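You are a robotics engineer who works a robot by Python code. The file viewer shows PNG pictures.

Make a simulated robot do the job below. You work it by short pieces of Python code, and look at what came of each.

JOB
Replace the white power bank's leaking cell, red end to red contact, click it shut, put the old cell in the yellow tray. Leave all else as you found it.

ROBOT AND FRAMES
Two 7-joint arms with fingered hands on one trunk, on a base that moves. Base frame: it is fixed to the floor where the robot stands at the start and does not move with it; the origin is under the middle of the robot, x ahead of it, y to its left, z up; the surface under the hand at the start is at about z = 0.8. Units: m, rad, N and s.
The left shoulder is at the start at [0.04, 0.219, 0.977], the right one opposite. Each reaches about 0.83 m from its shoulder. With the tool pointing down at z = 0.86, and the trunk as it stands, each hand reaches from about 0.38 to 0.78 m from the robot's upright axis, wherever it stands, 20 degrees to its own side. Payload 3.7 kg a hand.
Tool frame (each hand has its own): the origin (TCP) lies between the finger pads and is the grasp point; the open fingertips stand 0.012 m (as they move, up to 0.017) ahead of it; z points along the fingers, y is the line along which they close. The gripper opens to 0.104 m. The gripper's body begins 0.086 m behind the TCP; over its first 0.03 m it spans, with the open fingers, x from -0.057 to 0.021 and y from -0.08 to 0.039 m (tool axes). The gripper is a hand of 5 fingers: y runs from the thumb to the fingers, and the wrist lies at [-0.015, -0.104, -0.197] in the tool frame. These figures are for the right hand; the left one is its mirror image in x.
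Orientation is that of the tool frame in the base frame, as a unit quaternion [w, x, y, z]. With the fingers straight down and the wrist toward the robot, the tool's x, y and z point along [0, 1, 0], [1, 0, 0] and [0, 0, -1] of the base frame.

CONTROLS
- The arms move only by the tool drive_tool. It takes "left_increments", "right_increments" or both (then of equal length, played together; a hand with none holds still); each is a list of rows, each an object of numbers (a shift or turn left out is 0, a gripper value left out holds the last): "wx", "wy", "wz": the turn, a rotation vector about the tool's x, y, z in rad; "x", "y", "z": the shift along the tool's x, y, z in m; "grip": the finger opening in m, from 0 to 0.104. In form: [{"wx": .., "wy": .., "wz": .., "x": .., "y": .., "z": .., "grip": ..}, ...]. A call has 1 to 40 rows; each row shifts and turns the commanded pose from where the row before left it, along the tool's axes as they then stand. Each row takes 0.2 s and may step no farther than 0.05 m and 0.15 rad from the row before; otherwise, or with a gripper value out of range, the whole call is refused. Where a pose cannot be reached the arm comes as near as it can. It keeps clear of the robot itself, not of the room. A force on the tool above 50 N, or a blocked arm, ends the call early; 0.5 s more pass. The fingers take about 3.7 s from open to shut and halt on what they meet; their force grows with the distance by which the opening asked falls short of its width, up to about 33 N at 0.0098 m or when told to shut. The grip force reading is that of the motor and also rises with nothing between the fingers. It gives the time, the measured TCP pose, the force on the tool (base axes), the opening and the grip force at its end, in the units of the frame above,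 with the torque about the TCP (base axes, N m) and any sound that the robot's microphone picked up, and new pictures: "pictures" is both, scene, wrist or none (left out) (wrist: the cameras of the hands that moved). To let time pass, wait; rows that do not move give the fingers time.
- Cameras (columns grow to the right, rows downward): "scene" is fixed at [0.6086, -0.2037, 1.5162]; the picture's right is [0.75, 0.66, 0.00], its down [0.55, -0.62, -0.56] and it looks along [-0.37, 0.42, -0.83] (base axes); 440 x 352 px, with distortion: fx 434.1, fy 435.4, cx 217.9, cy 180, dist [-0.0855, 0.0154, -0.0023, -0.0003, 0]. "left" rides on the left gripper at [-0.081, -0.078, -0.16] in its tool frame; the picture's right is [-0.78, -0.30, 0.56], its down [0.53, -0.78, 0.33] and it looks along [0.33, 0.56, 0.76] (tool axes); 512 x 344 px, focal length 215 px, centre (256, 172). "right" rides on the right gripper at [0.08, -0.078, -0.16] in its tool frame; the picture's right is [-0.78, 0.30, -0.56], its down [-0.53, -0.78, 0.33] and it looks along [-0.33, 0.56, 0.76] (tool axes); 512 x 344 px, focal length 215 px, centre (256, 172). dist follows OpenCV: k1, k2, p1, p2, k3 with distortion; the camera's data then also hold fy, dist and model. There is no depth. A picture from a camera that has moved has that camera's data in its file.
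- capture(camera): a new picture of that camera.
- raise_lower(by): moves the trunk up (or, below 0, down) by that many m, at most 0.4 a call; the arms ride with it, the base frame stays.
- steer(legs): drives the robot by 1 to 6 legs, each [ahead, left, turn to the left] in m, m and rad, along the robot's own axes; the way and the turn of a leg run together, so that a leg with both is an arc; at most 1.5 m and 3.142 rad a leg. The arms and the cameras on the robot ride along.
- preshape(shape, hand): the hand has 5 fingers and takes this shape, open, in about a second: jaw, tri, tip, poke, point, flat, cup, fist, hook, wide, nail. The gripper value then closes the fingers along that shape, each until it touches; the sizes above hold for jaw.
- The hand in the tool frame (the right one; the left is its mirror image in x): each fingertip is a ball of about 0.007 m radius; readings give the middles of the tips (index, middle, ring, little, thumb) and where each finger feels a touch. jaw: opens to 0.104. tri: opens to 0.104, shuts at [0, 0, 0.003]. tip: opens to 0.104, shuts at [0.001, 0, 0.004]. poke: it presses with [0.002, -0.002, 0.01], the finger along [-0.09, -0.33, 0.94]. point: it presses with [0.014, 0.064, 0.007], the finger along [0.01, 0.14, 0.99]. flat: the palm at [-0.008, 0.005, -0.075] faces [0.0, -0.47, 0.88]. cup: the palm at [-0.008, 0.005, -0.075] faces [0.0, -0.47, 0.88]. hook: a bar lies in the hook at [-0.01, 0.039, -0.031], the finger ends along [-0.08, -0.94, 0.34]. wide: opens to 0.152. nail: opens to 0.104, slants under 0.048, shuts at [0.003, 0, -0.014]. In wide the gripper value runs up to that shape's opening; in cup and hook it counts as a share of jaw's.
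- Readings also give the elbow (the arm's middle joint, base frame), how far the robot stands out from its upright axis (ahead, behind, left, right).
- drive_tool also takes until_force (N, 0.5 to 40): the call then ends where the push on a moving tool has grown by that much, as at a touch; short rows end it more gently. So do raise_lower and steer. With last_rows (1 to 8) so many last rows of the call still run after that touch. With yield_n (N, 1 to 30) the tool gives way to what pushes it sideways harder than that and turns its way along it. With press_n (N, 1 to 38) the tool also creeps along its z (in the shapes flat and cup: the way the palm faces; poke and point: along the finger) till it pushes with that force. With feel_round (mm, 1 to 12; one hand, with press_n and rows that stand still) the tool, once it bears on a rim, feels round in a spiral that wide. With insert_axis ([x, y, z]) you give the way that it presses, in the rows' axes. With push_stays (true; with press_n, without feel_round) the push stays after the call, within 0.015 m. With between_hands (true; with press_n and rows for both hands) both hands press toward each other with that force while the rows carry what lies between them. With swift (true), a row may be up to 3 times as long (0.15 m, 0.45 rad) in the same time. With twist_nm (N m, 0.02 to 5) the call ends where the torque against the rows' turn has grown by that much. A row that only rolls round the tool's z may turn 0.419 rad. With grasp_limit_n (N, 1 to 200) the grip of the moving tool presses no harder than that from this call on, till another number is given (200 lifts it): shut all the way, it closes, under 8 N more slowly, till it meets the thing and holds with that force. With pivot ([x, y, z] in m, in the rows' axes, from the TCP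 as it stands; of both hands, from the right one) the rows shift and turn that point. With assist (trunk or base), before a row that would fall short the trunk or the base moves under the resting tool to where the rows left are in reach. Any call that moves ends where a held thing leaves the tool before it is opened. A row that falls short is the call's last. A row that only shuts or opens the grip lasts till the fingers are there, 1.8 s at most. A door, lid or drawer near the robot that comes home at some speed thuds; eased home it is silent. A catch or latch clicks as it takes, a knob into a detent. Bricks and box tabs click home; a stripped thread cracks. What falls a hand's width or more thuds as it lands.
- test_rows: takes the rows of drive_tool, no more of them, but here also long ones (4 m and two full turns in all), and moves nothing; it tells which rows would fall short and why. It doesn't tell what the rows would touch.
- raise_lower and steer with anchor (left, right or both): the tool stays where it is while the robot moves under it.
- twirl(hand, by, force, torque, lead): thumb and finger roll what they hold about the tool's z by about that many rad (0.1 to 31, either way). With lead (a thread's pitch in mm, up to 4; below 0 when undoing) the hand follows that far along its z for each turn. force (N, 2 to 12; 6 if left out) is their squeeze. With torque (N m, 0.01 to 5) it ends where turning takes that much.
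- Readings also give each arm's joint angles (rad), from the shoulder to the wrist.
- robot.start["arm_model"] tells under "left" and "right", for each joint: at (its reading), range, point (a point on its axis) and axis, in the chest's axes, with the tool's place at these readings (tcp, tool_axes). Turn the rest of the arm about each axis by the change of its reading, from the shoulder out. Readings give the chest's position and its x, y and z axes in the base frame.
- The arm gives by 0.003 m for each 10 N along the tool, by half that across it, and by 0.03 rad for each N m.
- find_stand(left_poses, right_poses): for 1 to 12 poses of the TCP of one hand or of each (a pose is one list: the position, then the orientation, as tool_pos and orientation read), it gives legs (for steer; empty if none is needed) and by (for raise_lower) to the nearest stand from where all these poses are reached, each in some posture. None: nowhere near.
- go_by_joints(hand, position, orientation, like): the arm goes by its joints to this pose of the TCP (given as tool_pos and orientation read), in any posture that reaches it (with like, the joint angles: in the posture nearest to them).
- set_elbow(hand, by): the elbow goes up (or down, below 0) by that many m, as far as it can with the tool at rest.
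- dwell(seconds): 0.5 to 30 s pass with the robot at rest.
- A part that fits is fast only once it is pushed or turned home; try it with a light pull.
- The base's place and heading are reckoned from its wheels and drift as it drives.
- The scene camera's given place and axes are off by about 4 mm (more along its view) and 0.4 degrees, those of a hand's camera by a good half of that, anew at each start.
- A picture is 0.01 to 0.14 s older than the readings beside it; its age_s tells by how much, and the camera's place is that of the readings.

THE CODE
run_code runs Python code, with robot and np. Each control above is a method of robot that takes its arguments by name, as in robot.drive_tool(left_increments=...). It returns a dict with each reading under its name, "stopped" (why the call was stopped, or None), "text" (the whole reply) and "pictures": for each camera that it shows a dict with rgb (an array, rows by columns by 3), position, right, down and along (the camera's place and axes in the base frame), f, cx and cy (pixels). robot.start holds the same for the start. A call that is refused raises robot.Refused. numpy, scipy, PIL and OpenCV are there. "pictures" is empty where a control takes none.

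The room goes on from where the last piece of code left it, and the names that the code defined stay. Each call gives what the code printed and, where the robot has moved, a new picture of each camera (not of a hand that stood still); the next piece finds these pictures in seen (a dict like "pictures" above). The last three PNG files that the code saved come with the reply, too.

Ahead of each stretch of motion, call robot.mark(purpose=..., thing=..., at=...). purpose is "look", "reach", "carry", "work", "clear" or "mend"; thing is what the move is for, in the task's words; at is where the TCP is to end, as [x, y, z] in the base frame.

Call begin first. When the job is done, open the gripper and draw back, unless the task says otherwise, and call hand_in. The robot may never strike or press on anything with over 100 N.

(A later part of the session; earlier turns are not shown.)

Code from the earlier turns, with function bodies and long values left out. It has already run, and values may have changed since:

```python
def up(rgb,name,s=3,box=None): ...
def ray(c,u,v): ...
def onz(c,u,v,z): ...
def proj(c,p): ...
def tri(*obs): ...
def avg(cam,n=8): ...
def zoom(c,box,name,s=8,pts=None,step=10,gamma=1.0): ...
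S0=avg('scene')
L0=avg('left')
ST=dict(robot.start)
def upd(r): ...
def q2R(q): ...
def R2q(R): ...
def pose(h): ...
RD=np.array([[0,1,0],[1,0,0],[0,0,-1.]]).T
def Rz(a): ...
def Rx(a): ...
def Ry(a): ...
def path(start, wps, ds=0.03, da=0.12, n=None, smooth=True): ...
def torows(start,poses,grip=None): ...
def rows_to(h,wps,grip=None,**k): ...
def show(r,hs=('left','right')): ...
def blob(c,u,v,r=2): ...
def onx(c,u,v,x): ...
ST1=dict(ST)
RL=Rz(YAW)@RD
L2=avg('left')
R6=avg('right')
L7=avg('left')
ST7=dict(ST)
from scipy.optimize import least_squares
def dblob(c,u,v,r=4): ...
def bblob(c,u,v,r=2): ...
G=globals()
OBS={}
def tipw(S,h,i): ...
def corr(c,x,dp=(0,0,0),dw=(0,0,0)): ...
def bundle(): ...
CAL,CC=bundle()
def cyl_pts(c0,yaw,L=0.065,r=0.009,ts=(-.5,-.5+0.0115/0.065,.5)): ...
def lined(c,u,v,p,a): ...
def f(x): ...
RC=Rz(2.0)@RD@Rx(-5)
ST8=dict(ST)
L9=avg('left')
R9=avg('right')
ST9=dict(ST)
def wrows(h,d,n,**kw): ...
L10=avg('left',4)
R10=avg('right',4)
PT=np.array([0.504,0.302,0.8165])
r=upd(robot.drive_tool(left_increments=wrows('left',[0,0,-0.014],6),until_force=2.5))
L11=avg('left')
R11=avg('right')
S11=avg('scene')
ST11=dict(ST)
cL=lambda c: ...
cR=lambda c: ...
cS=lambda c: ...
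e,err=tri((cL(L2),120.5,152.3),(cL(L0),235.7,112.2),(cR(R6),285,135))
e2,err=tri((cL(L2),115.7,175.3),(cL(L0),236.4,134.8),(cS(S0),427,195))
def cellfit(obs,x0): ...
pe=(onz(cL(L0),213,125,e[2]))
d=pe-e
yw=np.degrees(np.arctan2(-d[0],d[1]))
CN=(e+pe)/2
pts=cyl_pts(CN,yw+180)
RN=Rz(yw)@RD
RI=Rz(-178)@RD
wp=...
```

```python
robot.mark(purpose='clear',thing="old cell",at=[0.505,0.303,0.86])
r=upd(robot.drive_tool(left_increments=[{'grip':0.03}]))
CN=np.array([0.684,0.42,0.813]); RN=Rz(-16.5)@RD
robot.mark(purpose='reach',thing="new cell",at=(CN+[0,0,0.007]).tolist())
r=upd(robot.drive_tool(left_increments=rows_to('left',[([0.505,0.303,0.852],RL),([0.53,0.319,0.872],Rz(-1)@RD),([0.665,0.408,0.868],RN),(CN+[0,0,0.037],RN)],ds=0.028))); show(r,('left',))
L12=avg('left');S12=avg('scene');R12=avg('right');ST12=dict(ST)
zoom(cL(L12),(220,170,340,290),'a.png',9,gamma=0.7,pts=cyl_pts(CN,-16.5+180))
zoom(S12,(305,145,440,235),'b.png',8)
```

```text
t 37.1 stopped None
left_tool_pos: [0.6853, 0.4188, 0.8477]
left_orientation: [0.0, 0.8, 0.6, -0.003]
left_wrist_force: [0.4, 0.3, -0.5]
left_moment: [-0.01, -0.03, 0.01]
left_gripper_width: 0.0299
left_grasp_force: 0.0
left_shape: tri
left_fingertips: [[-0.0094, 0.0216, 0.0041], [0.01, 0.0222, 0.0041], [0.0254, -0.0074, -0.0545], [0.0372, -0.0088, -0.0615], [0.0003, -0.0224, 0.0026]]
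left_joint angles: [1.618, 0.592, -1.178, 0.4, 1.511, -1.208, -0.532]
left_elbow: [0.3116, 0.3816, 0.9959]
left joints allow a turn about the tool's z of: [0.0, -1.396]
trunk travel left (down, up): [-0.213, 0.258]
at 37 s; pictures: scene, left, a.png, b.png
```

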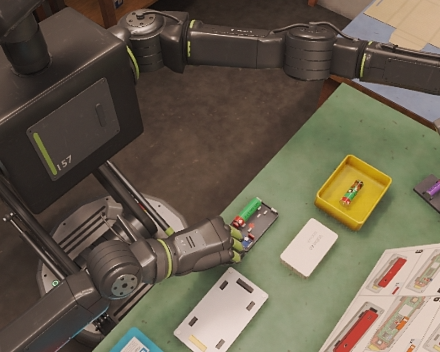

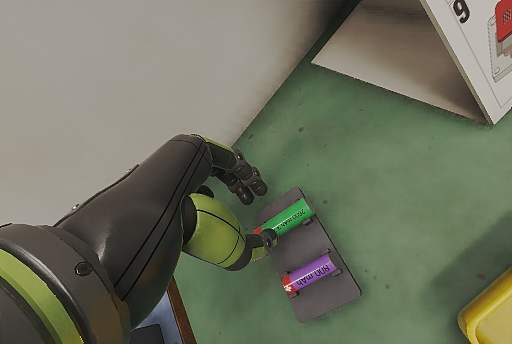

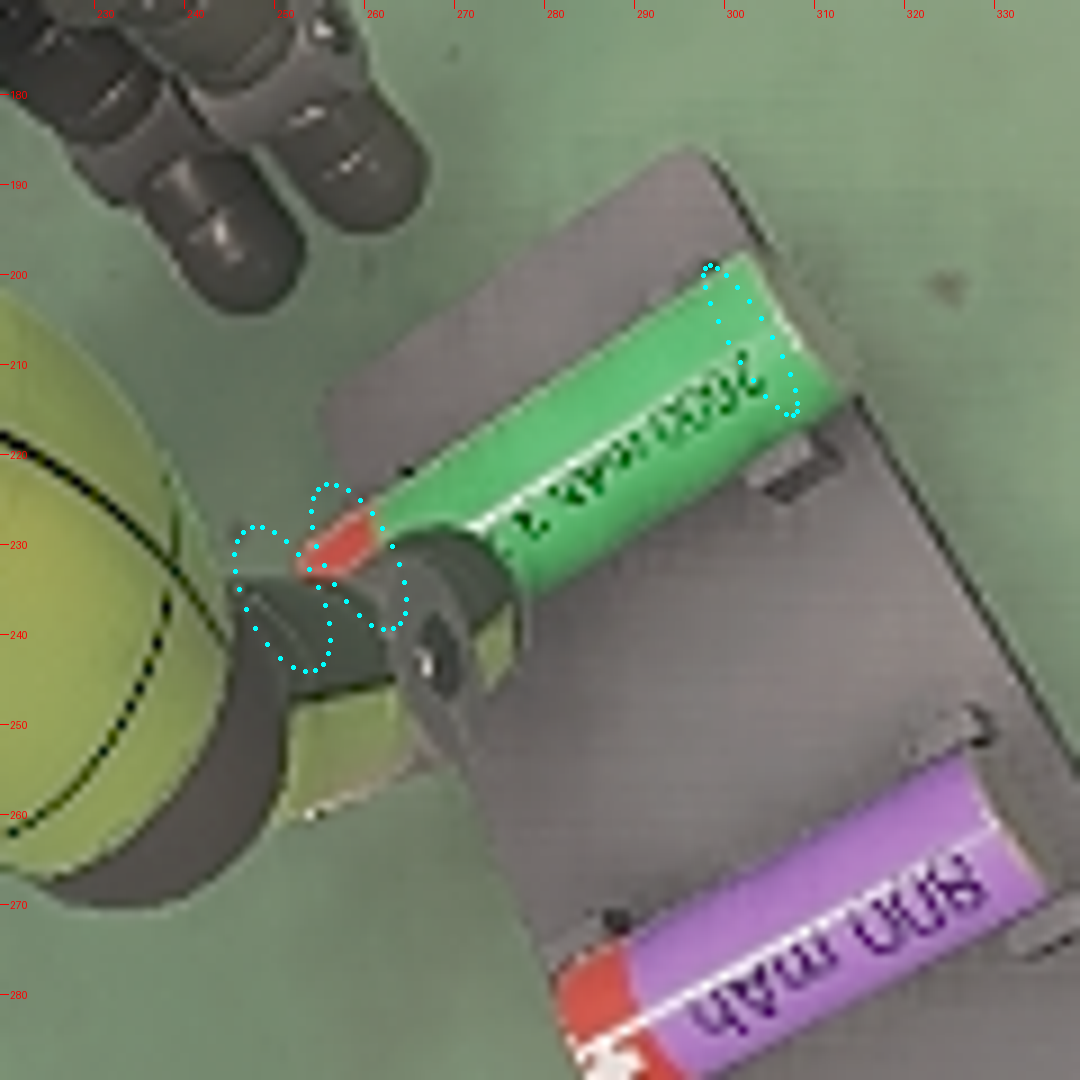

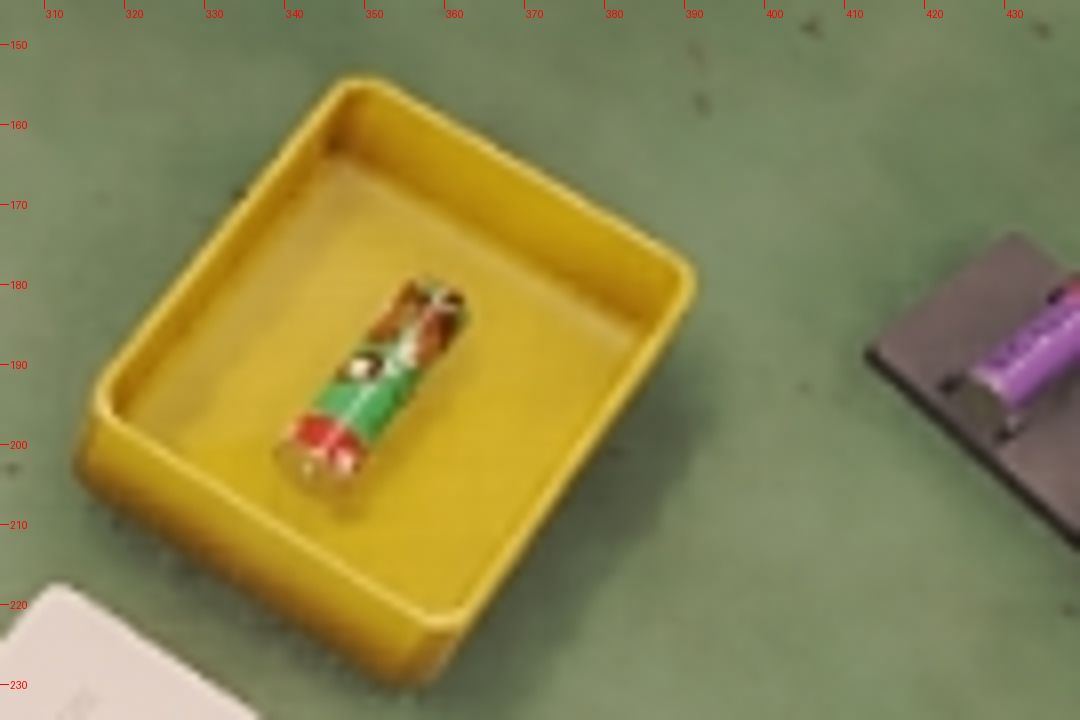

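```python
OBS['poster']=[('L0',308.5,83.5),('L11',276,104.7),('S0',385.3,249.6)]
OBS['speck2']=[('L12',*dblob(L12,324.7,201.4,4)),('L0',*dblob(L0,245.3,113.5,2)),('L11',*dblob(L11,208.8,87.5,3))][:2]
print(tri(*[(cL(G[n]),u,v) for n,u,v in OBS['speck2']]), onz(cL(L12),324.7,201.4,0.8), onz(cL(L0),245.3,113.5,0.8))
print('rack corner',tri((cL(L12),296.5,185.7),(cL(L0),236.3,105.5),(cL(L2),127.3,143),(cL(L11),188.7,125.2)))
def circ(c,u,v,p,a):
    # distance of the ray from a circle of radius r round p, normal a
    o,d=ray(c,u,v); b=np.cross(a,[0,0,1.]); h=np.linspace(0,np.pi,181)[:,None]
    Q=p+0.0091*(b*np.cos(h)+np.array([0,0,1.])*np.sin(h))-o
    return np.linalg.norm(Q-(Q@d)[:,None]*d,axis=1).min()
c12=cL(L12)
sil=[(c12,300,198.3),(c12,262,224.3),(c12,312,214.7),(c12,280,235.3)]
sil0=[(cL(L0),232,109),(cL(L0),215,119.7),(cL(L0),234,117.7),(cL(L0),218,127.3),(cL(L2),115,150),(cL(L2),105,157.5)]
for zfix in (0.812,0.8135,0.815):
    def f(x):
        a=Rz(x[2])@[0,1,0]; p=np.array([x[0],x[1],zfix])
        return [lined(c,u,v,p,a)-0.0091 for c,u,v in sil]+[circ(c12,305.5,204,p-a*0.032,a),circ(c12,310,210.6,p-a*0.032,a),circ(c12,252.5,232,p+a*0.032,a),circ(c12,261,227.7,p+a*0.0215,a)]
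    s=least_squares(f,[.683,.415,-17],x_scale=[1e-3,1e-3,1]); x=s.x; a=Rz(x[2])@[0,1,0]; p=np.array([x[0],x[1],zfix])
    print(zfix,s.x,s.fun,np.array([lined(c,u,v,p,a)-0.0091 for c,u,v in sil0]))
print(proj(c12,tipw(ST12,'left',0)),proj(c12,tipw(ST12,'left',1)))
```

```text
(array([0.6661, 0.3712, 0.8062]), [np.float64(0.0006633681142481296), np.float64(0.0006633681142481178)]) [0.6688 0.3709 0.8   ] [0.6733 0.3741 0.8   ]
rack corner (array([0.6991, 0.3807, 0.8079]), [np.float64(0.0014371081639206584), np.float64(0.002392039851133579), np.float64(0.0007542857027557779), np.float64(0.0010245450542732658)])
0.812 [  0.6794   0.4148 -11.7733] [0.0005 0.0004 0.0002 0.0003 0.0002 0.0005 0.     0.0009] [ 0.0045  0.0046 -0.0061 -0.0063  0.0031  0.0027]
0.8135 [  0.6787   0.4145 -11.6089] [0.0005 0.0005 0.0001 0.0001 0.0003 0.0006 0.0001 0.0011] [ 0.0038  0.0039 -0.0054 -0.0057  0.0021  0.0018]
0.815 [  0.6779   0.4144 -11.2545] [ 0.0004  0.0007  0.0001 -0.0002  0.0003  0.0006  0.0002  0.0013] [ 0.003   0.0033 -0.0047 -0.0051  0.0011  0.0009]
[260.544  190.4691] [244.8943 199.8714]
at 37 s; pictures: none, as the robot has not moved
```

```python
for n,S in (('L1',ST1),('L7',ST7),('L8',ST8),('L9',ST9),('L11',ST11),('L12',ST12)):
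    c=G[n]; p,R=np.array(S['left_tool_pos']),q2R(S['left_orientation'])
    print(n,R.T@(c['position']-p),R.T@c['along'],R.T@c['right'])
r=robot.capture(camera='left'); print(r['text'][:300]); print({k:v for k,v in r['pictures']['left'].items() if k!='rgb'})
print([proj(L12,tipw(ST12,'left',i)) for i in (0,1)],[proj(L7,tipw(ST7,'left',i)) for i in (0,1)],[proj(cL(L7),tipw(ST7,'left',i)) for i in (0,1)])
zoom(L12,(240,175,380,335),'a.png',7,gamma=0.7)
```

```text
L1 [-0.0819 -0.0778 -0.1599] [0.334 0.556 0.761] [-0.7762 -0.2958  0.5569]
L7 [-0.0823 -0.0795 -0.1605] [0.3326 0.5569 0.7611] [-0.7751 -0.2985  0.557 ]
L8 [-0.083  -0.0768 -0.1605] [0.3344 0.5578 0.7596] [-0.7769 -0.2932  0.5573]
L9 [-0.0831 -0.0767 -0.1606] [0.3345 0.5569 0.7602] [-0.7756 -0.2955  0.5577]
L11 [-0.082  -0.0776 -0.159 ] [0.3352 0.5545 0.7617] [-0.7756 -0.2965  0.5572]
L12 [-0.0831 -0.0768 -0.1597] [0.3351 0.5548 0.7615] [-0.7755 -0.2967  0.5574]
taken
{'position': array([0.5891, 0.3611, 1.0081]), 'right': array([-0.5046, -0.6634, -0.5526]), 'down': array([-0.598 ,  0.7302, -0.3307]), 'along': array([ 0.6228,  0.1636, -0.7651]), 'f': 214.6, 'cx': 256.0, 'cy': 172.0, 'age_s': 0.108}
[array([261.2414, 190.0752]), array([245.5795, 199.5804])] [array([262.2612, 191.5851]), array([247.607 , 200.8421])] [array([261.5551, 191.9791]), array([246.9112, 201.1396])]
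at 37 s; pictures: a.png
```

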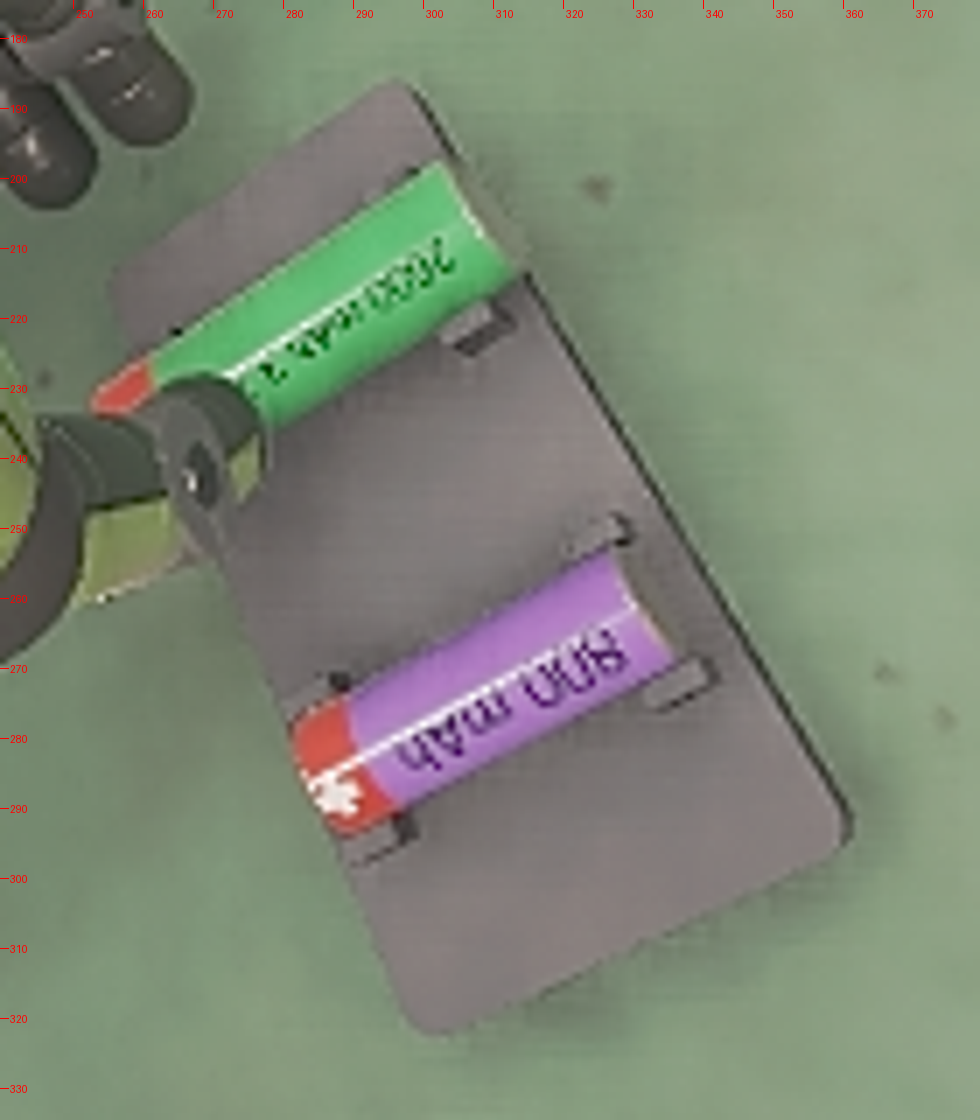

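```python
a,b=onz(c12,299.5,189,0.8045),onz(c12,359,289.5,0.8045); print('rack yaw',np.degrees(np.arctan2(*(a-b)[[1,0]])))
a,b=onz(c12,306,321,0.8045),onz(c12,357,297.5,0.8045); print('rack yaw',np.degrees(np.arctan2(*(a-b)[[1,0]]))-90)
RN=Rz(-12)@RD
PN=np.array([0.6787,0.4147,0.820])+RN@[0,0.001,0]
robot.mark(purpose='reach',thing="new cell",at=PN.tolist())
r=upd(robot.drive_tool(left_increments=rows_to('left',[(PN+[0,0,0.016],RN),(PN,RN)],ds=0.005,da=0.04,smooth=False),until_force=4)); show(r,('left',))
L13=avg('left');ST13=dict(ST)
zoom(cL(L13),(220,170,340,290),'a.png',9,gamma=0.7,pts=cyl_pts([0.6787,0.4147,0.8135],-12+180))
```

```text
rack yaw -12.27503490698788
rack yaw -12.259633691714512
t 38.8 stopped None
left_tool_pos: [0.6792, 0.4143, 0.8208]
left_orientation: [-0.002, 0.779, 0.627, 0.002]
left_wrist_force: [-0.2, -0.6, 0.5]
left_moment: [-0.04, 0.03, 0.04]
left_gripper_width: 0.0299
left_grasp_force: 0.0
left_shape: tri
left_fingertips: [[-0.0094, 0.0216, 0.0041], [0.01, 0.0222, 0.0041], [0.0254, -0.0074, -0.0545], [0.0372, -0.0088, -0.0615], [0.0003, -0.0224, 0.0026]]
left_joint angles: [1.52, 0.712, -1.196, 0.681, 1.459, -1.133, -0.307]
left_elbow: [0.2923, 0.4162, 0.971]
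left joints allow a turn about the tool's z of: [0.175, -1.571]
trunk travel left (down, up): [-0.213, 0.258]
at 39 s; pictures: scene, left, a.png
```

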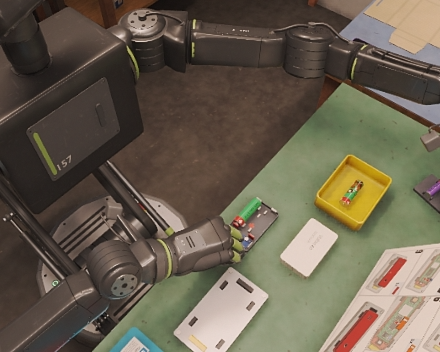

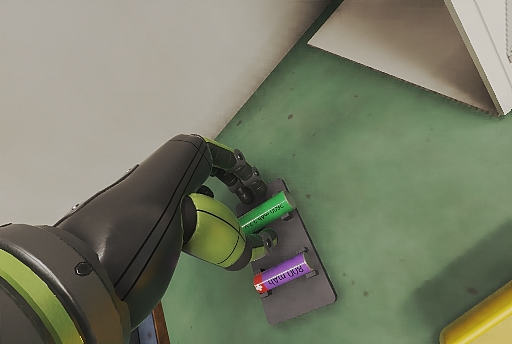

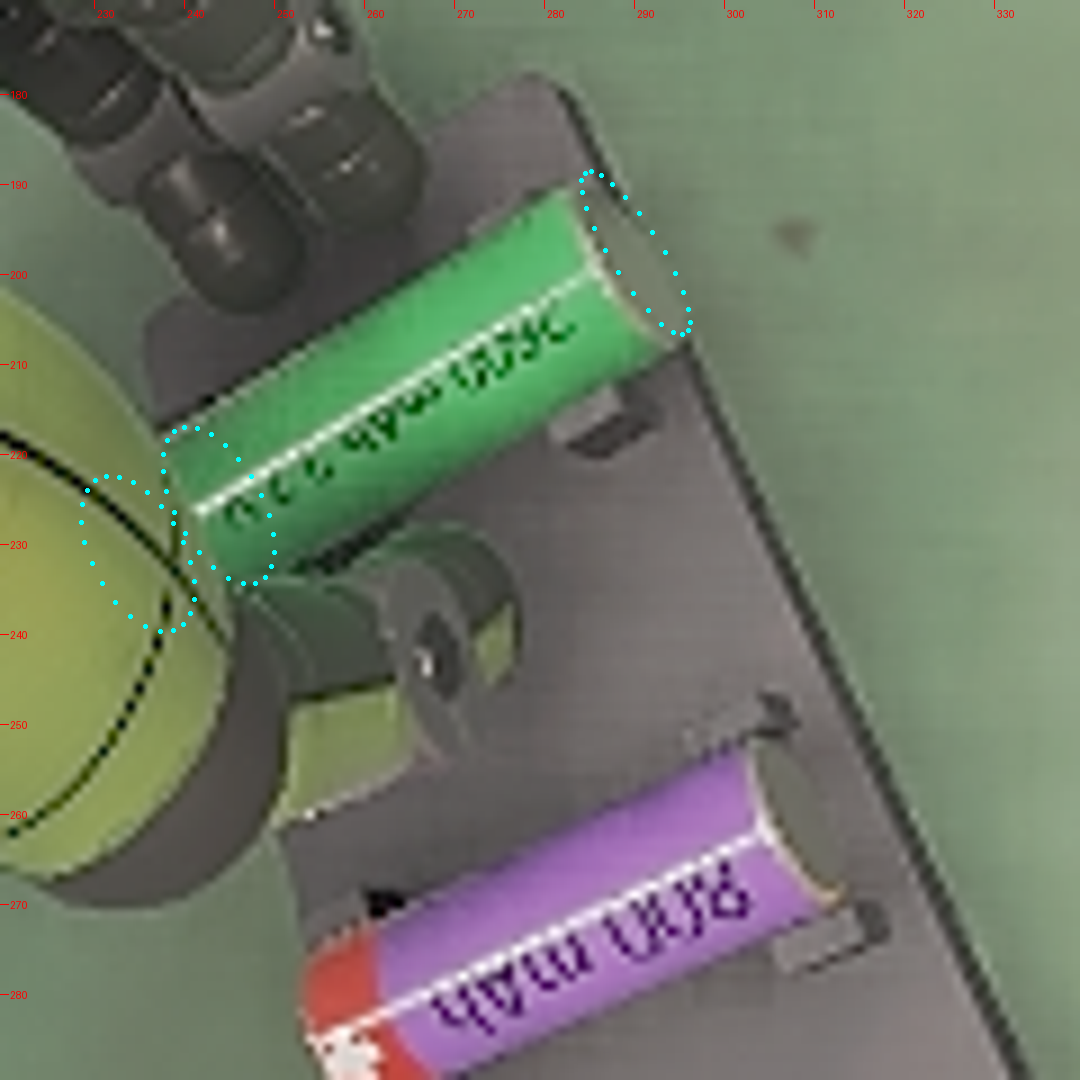

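```python
r=upd(robot.drive_tool(left_increments=[{'grip':0.0},{'z':0}],grasp_limit_n=14)); show(r,('left',))
L14=avg('left');ST14=dict(ST)
zoom(cL(L14),(220,170,340,290),'a.png',9,gamma=0.7,pts=cyl_pts([0.6787,0.4147,0.8135],-12+180))
```

```text
t 40.7 stopped None
left_tool_pos: [0.6794, 0.4145, 0.8209]
left_orientation: [-0.002, 0.779, 0.627, 0.002]
left_wrist_force: [0.1, 0.0, 0.2]
left_mean force: [-0.02, -0.11, 0.09]
left_moment: [0.02, 0.01, -0.02]
left_gripper_width: 0.0114
left_grasp_force: 14.0
left_shape: tri
left_fingertips: [[-0.0074, 0.0121, 0.0037], [0.0089, 0.0124, 0.0041], [0.0247, -0.0065, -0.0618], [0.0359, -0.008, -0.0686], [0.0001, -0.0155, 0.0035]]
left_touch: [[-0.0081, 0.007, 0.004], [0.0095, 0.0069, 0.0039], -, -, [-0.0001, -0.0104, 0.0031]]
left_joint angles: [1.522, 0.71, -1.196, 0.677, 1.459, -1.133, -0.311]
left_elbow: [0.2917, 0.4131, 0.9698]
left joints allow a turn about the tool's z of: [0.175, -1.571]
trunk travel left (down, up): [-0.213, 0.258]
at 41 s; pictures: scene, left, a.png
```

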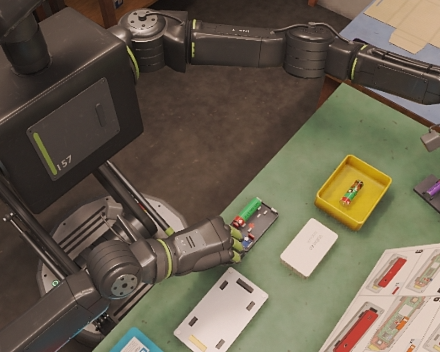

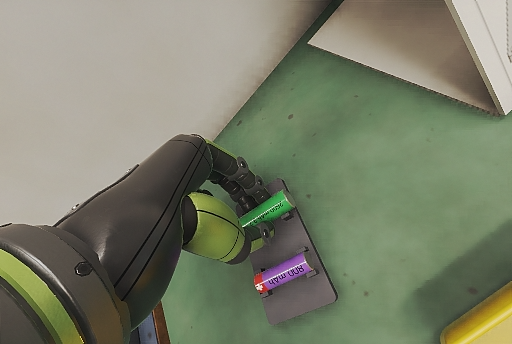

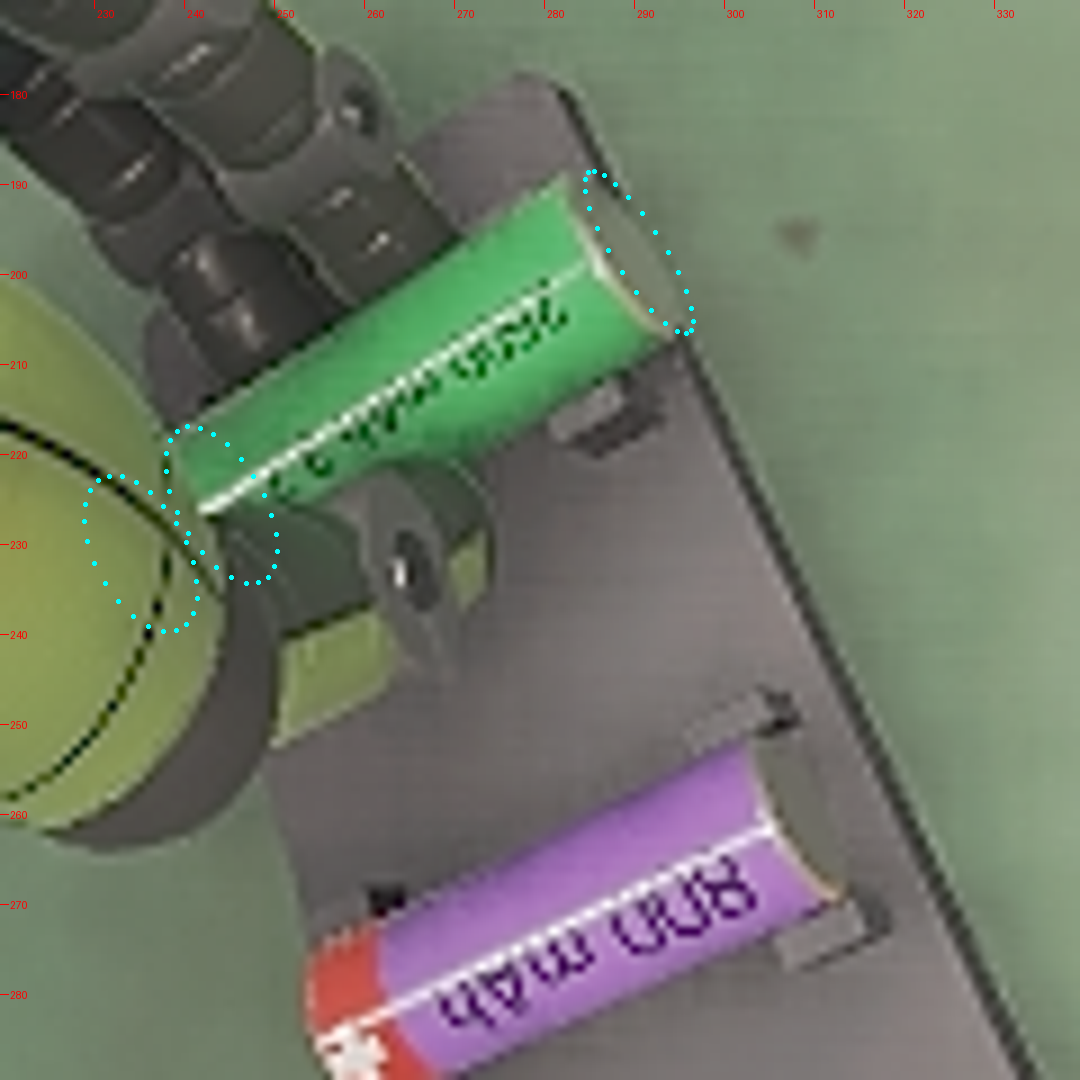

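```python
p9,Rr9=np.array(ST9['left_tool_pos']),q2R(ST9['left_orientation'])
for a,b in [((259,182),(258.5,170)),((241.5,163.5),(275,158)),((265,232),(229,152))]:
    q,e=tri((cL(L9),*a),(cR(R9),*b)); print(Rr9.T@(q-p9),e)
RI=Rz(-178)@RD@Rx(3)
PH=np.array([0.4178,0.137,0.842])
wp=[([0.677,0.413,0.852],RN),([0.655,0.395,0.872],Rz(-16)@RD),([0.60,0.335,0.878],Rz(-45)@RD),([0.52,0.25,0.878],Rz(-110)@RD),([0.43,0.155,0.868],Rz(-175)@RD@Rx(3)),([0.419,0.139,0.856],RI),(PH,RI)]
rows=rows_to('left',wp,ds=0.025,da=0.135)
print(len(rows),max(np.linalg.norm([r['wx'],r['wy'],r['wz']]) for r in rows))
print(robot.test_rows(left_increments=rows+[{'z':0.027}])['text'])
```

```text
[-0.0176  0.0198 -0.0126] [np.float64(0.0010957711403630716), np.float64(0.0010957711403630829)]
[-0.0191  0.0274 -0.0366] [np.float64(0.001998705909276557), np.float64(0.001998705909276558)]
[-0.0107 -0.0246 -0.019 ] [np.float64(0.0008422758278137037), np.float64(0.0008422758278136488)]
30 0.11733683285722103
every row is in reach
left fingertips at the last pose, as now bent (base frame): [[0.408, 0.143, 0.811], [0.409, 0.126, 0.811], [0.425, 0.111, 0.878], [0.426, 0.1, 0.884], [0.436, 0.136, 0.813]]
at 41 s; pictures: scene
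```

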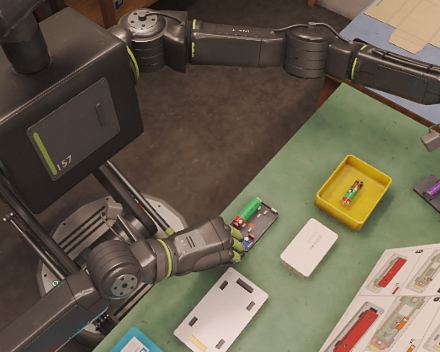

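```python
RI=Rz(-178)@RD@Rx(6)
wp=[([0.6785,0.4143,0.852],RN),([0.655,0.395,0.872],Rz(-16)@RD),([0.60,0.335,0.878],Rz(-45)@RD),([0.52,0.25,0.878],Rz(-110)@RD@Rx(2)),([0.43,0.155,0.868],Rz(-175)@RD@Rx(6)),([0.419,0.139,0.856],RI),(PH,RI)]
rows=rows_to('left',wp,ds=0.025,da=0.135)
t=robot.test_rows(left_increments=rows+[{'z':0.027}])['text']; print(t)
if t.startswith('every'):
    robot.mark(purpose='carry',thing="new cell",at=[0.418,0.137,0.816])
    r=upd(robot.drive_tool(left_increments=rows,grasp_limit_n=18)); show(r)
    L15=avg('left');R15=avg('right');S15=avg('scene');ST15=dict(ST)
    zoom(L15,(200,160,350,290),'a.png',8,gamma=0.6)
    zoom(R15,(180,100,300,240),'b.png',8,gamma=0.6)
    zoom(S15,(225,185,295,260),'c.png',14,gamma=0.8)
```

```text
every row is in reach
left fingertips at the last pose, as now bent (base frame): [[0.409, 0.144, 0.81], [0.41, 0.127, 0.81], [0.423, 0.111, 0.878], [0.423, 0.1, 0.884], [0.437, 0.137, 0.814]]
t 47.1 stopped None
left_tool_pos: [0.4182, 0.135, 0.8422]
left_orientation: [-0.038, 0.721, -0.691, 0.036]
left_wrist_force: [0.0, 0.1, -0.5]
left_moment: [0.02, 0.01, -0.04]
left_gripper_width: 0.0104
left_grasp_force: 18.5
left_shape: tri
left_fingertips: [[-0.008, 0.0119, 0.0033], [0.0075, 0.0114, 0.0041], [0.0249, -0.0041, -0.066], [0.0374, -0.0059, -0.0709], [0.0001, -0.0155, 0.0035]]
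left_touch: [[-0.0091, 0.0072, 0.0034], [0.0084, 0.0072, 0.0043], -, -, [-0.0003, -0.011, 0.0025]]
left_joint angles: [1.806, 0.504, -1.686, 1.484, 2.25, -1.864, -2.054]
left_elbow: [0.3201, 0.3549, 1.0423]
right_tool_pos: [0.4043, 0.0518, 0.8298]
right_orientation: [0.05, 0.183, 0.951, 0.243]
right_wrist_force: [-0.4, -1.3, 17.6]
right_still pressing with: 18
right_moment: [0.15, 0.02, 0.0]
right_gripper_width: 0.0002
right_grasp_force: 0.1
right_shape: poke
right_fingertips: [[0.0017, 0.0039, 0.0032], [-0.0094, -0.0041, -0.047], [-0.0252, -0.0067, -0.055], [-0.0362, -0.009, -0.0627], [0.0066, -0.0033, -0.0413]]
right_touch: [[0.0026, 0.0049, 0.0094], -, -, -, -]
right_joint angles: [1.215, 0.688, -1.251, 2.164, -2.084, 0.681, -2.794]
right_elbow: [0.2822, -0.4049, 0.8929]
left joints allow a turn about the tool's z of: [1.222, -4.712]
trunk travel left (down, up): [-0.213, 0.258]
at 47 s; pictures: scene, left, a.png, b.png, c.png
```

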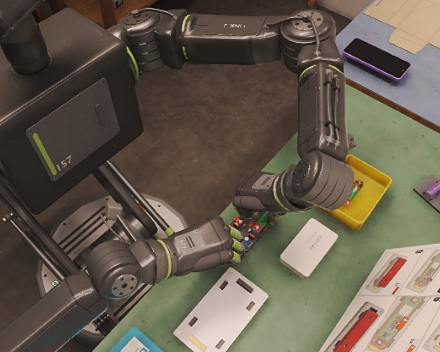

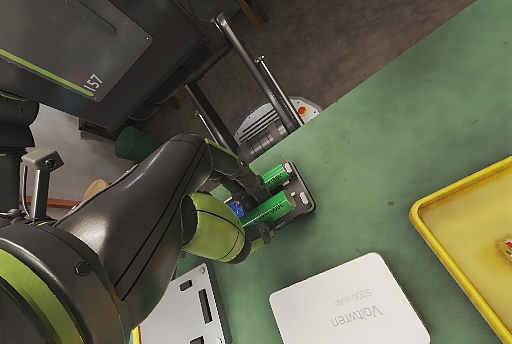

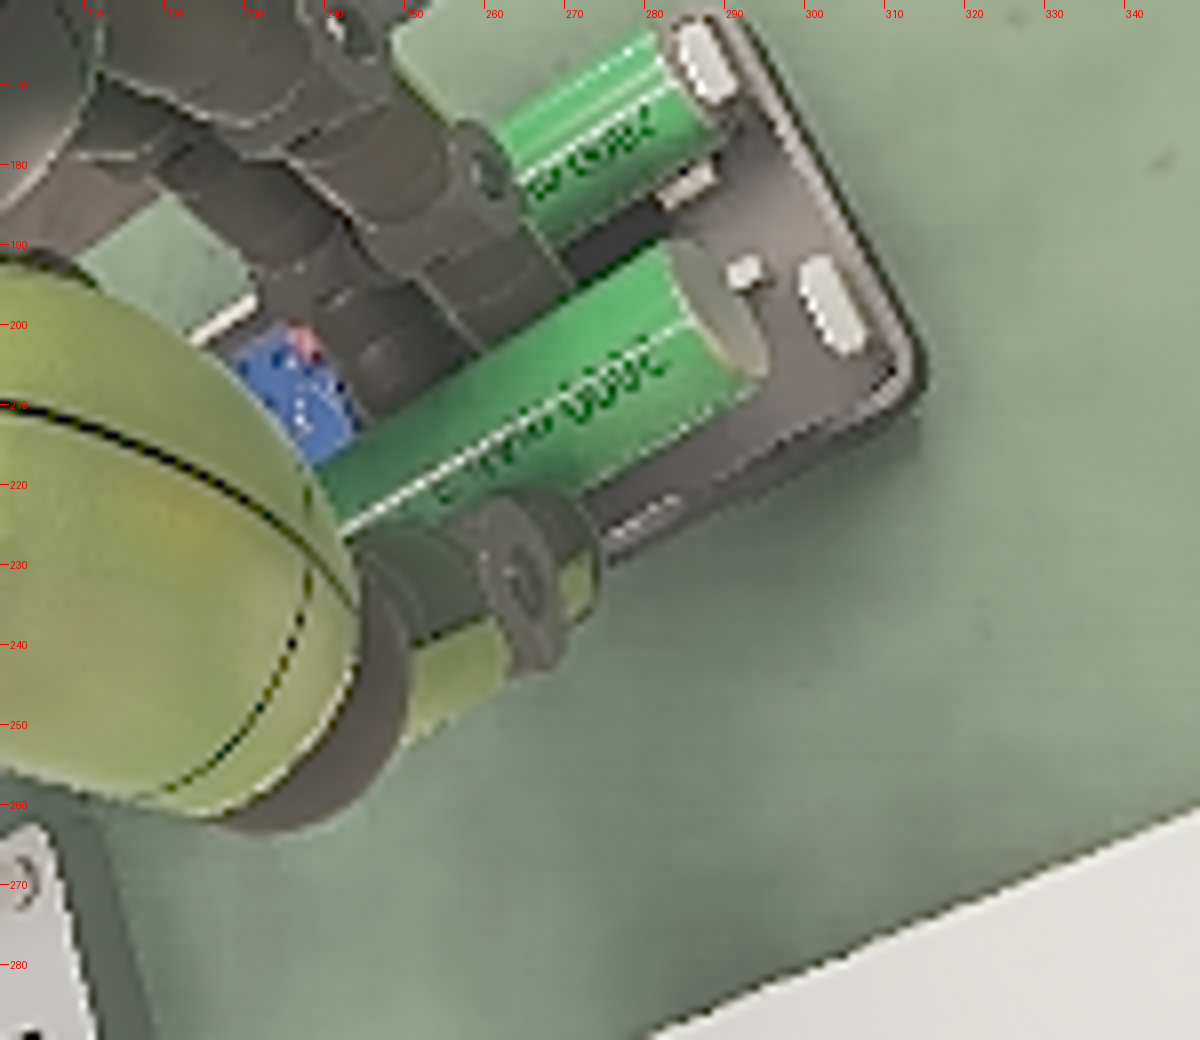

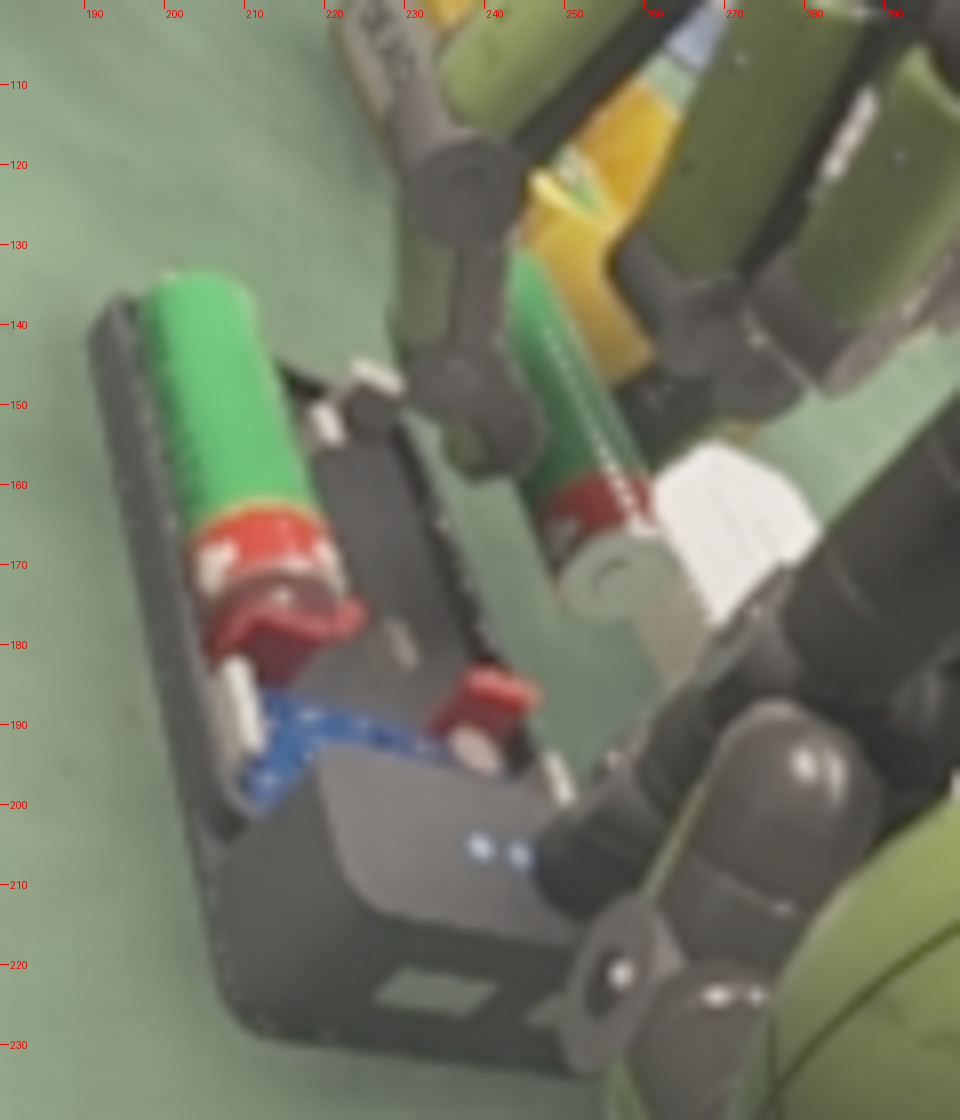

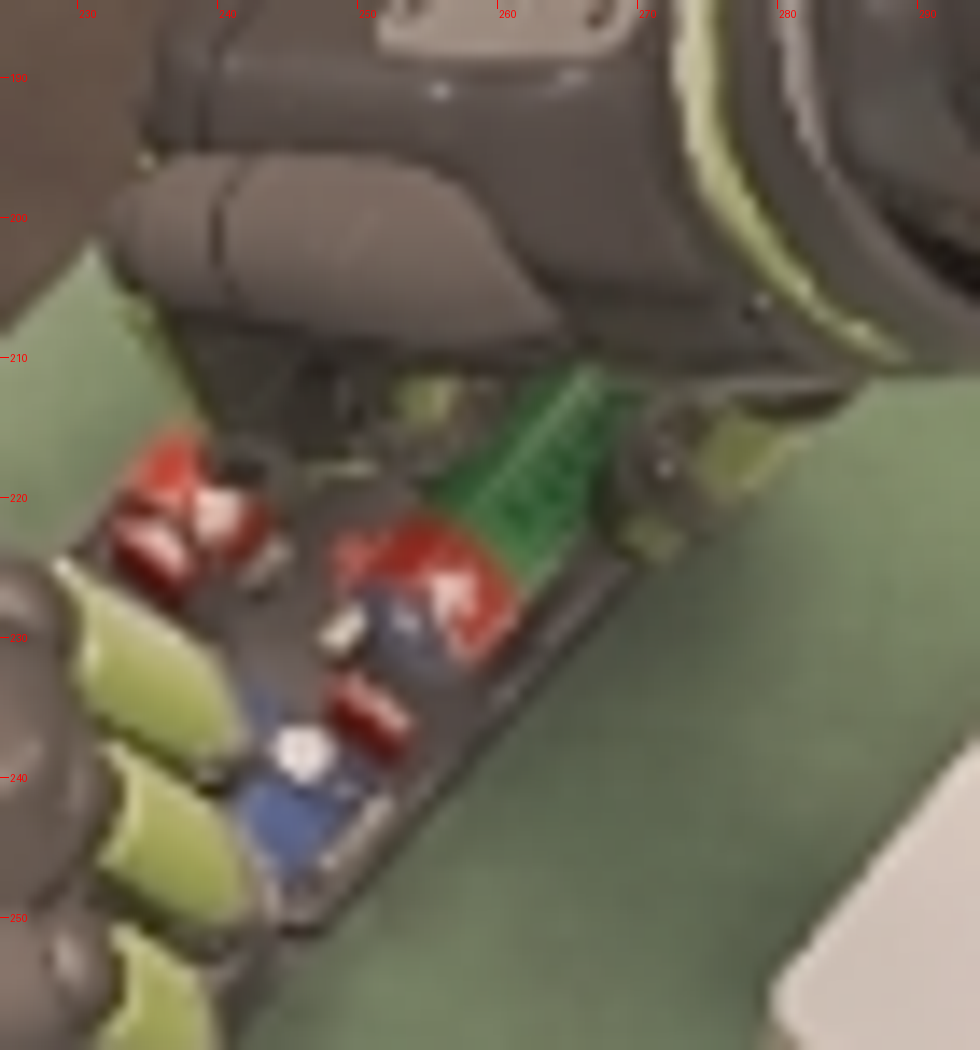

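```python
l,rr_,ss=cL(L15),cR(R15),cS(S15)
p,R=pose('left')
Nw=p+R@[0.0,-0.0018,0.0036]; print(Nw)
Aw=np.array([0.3819,0.1350,0.812])
TS=(-.5,-.5+0.0105/0.064,.5)
pts=cyl_pts(Nw,2,L=.064,ts=TS)+cyl_pts(Aw,2,L=.064,ts=TS)
zoom(l,(235,155,320,235),'a.png',14,gamma=0.7,pts=pts,step=5)
zoom(rr_,(190,125,275,195),'b.png',14,gamma=0.7,pts=pts,step=5)
zoom(ss,(228,205,278,245),'c.png',20,gamma=0.7,pts=pts,step=5)
```

```text
[0.4204 0.1351 0.8388]
at 47 s; pictures: a.png, b.png, c.png
```

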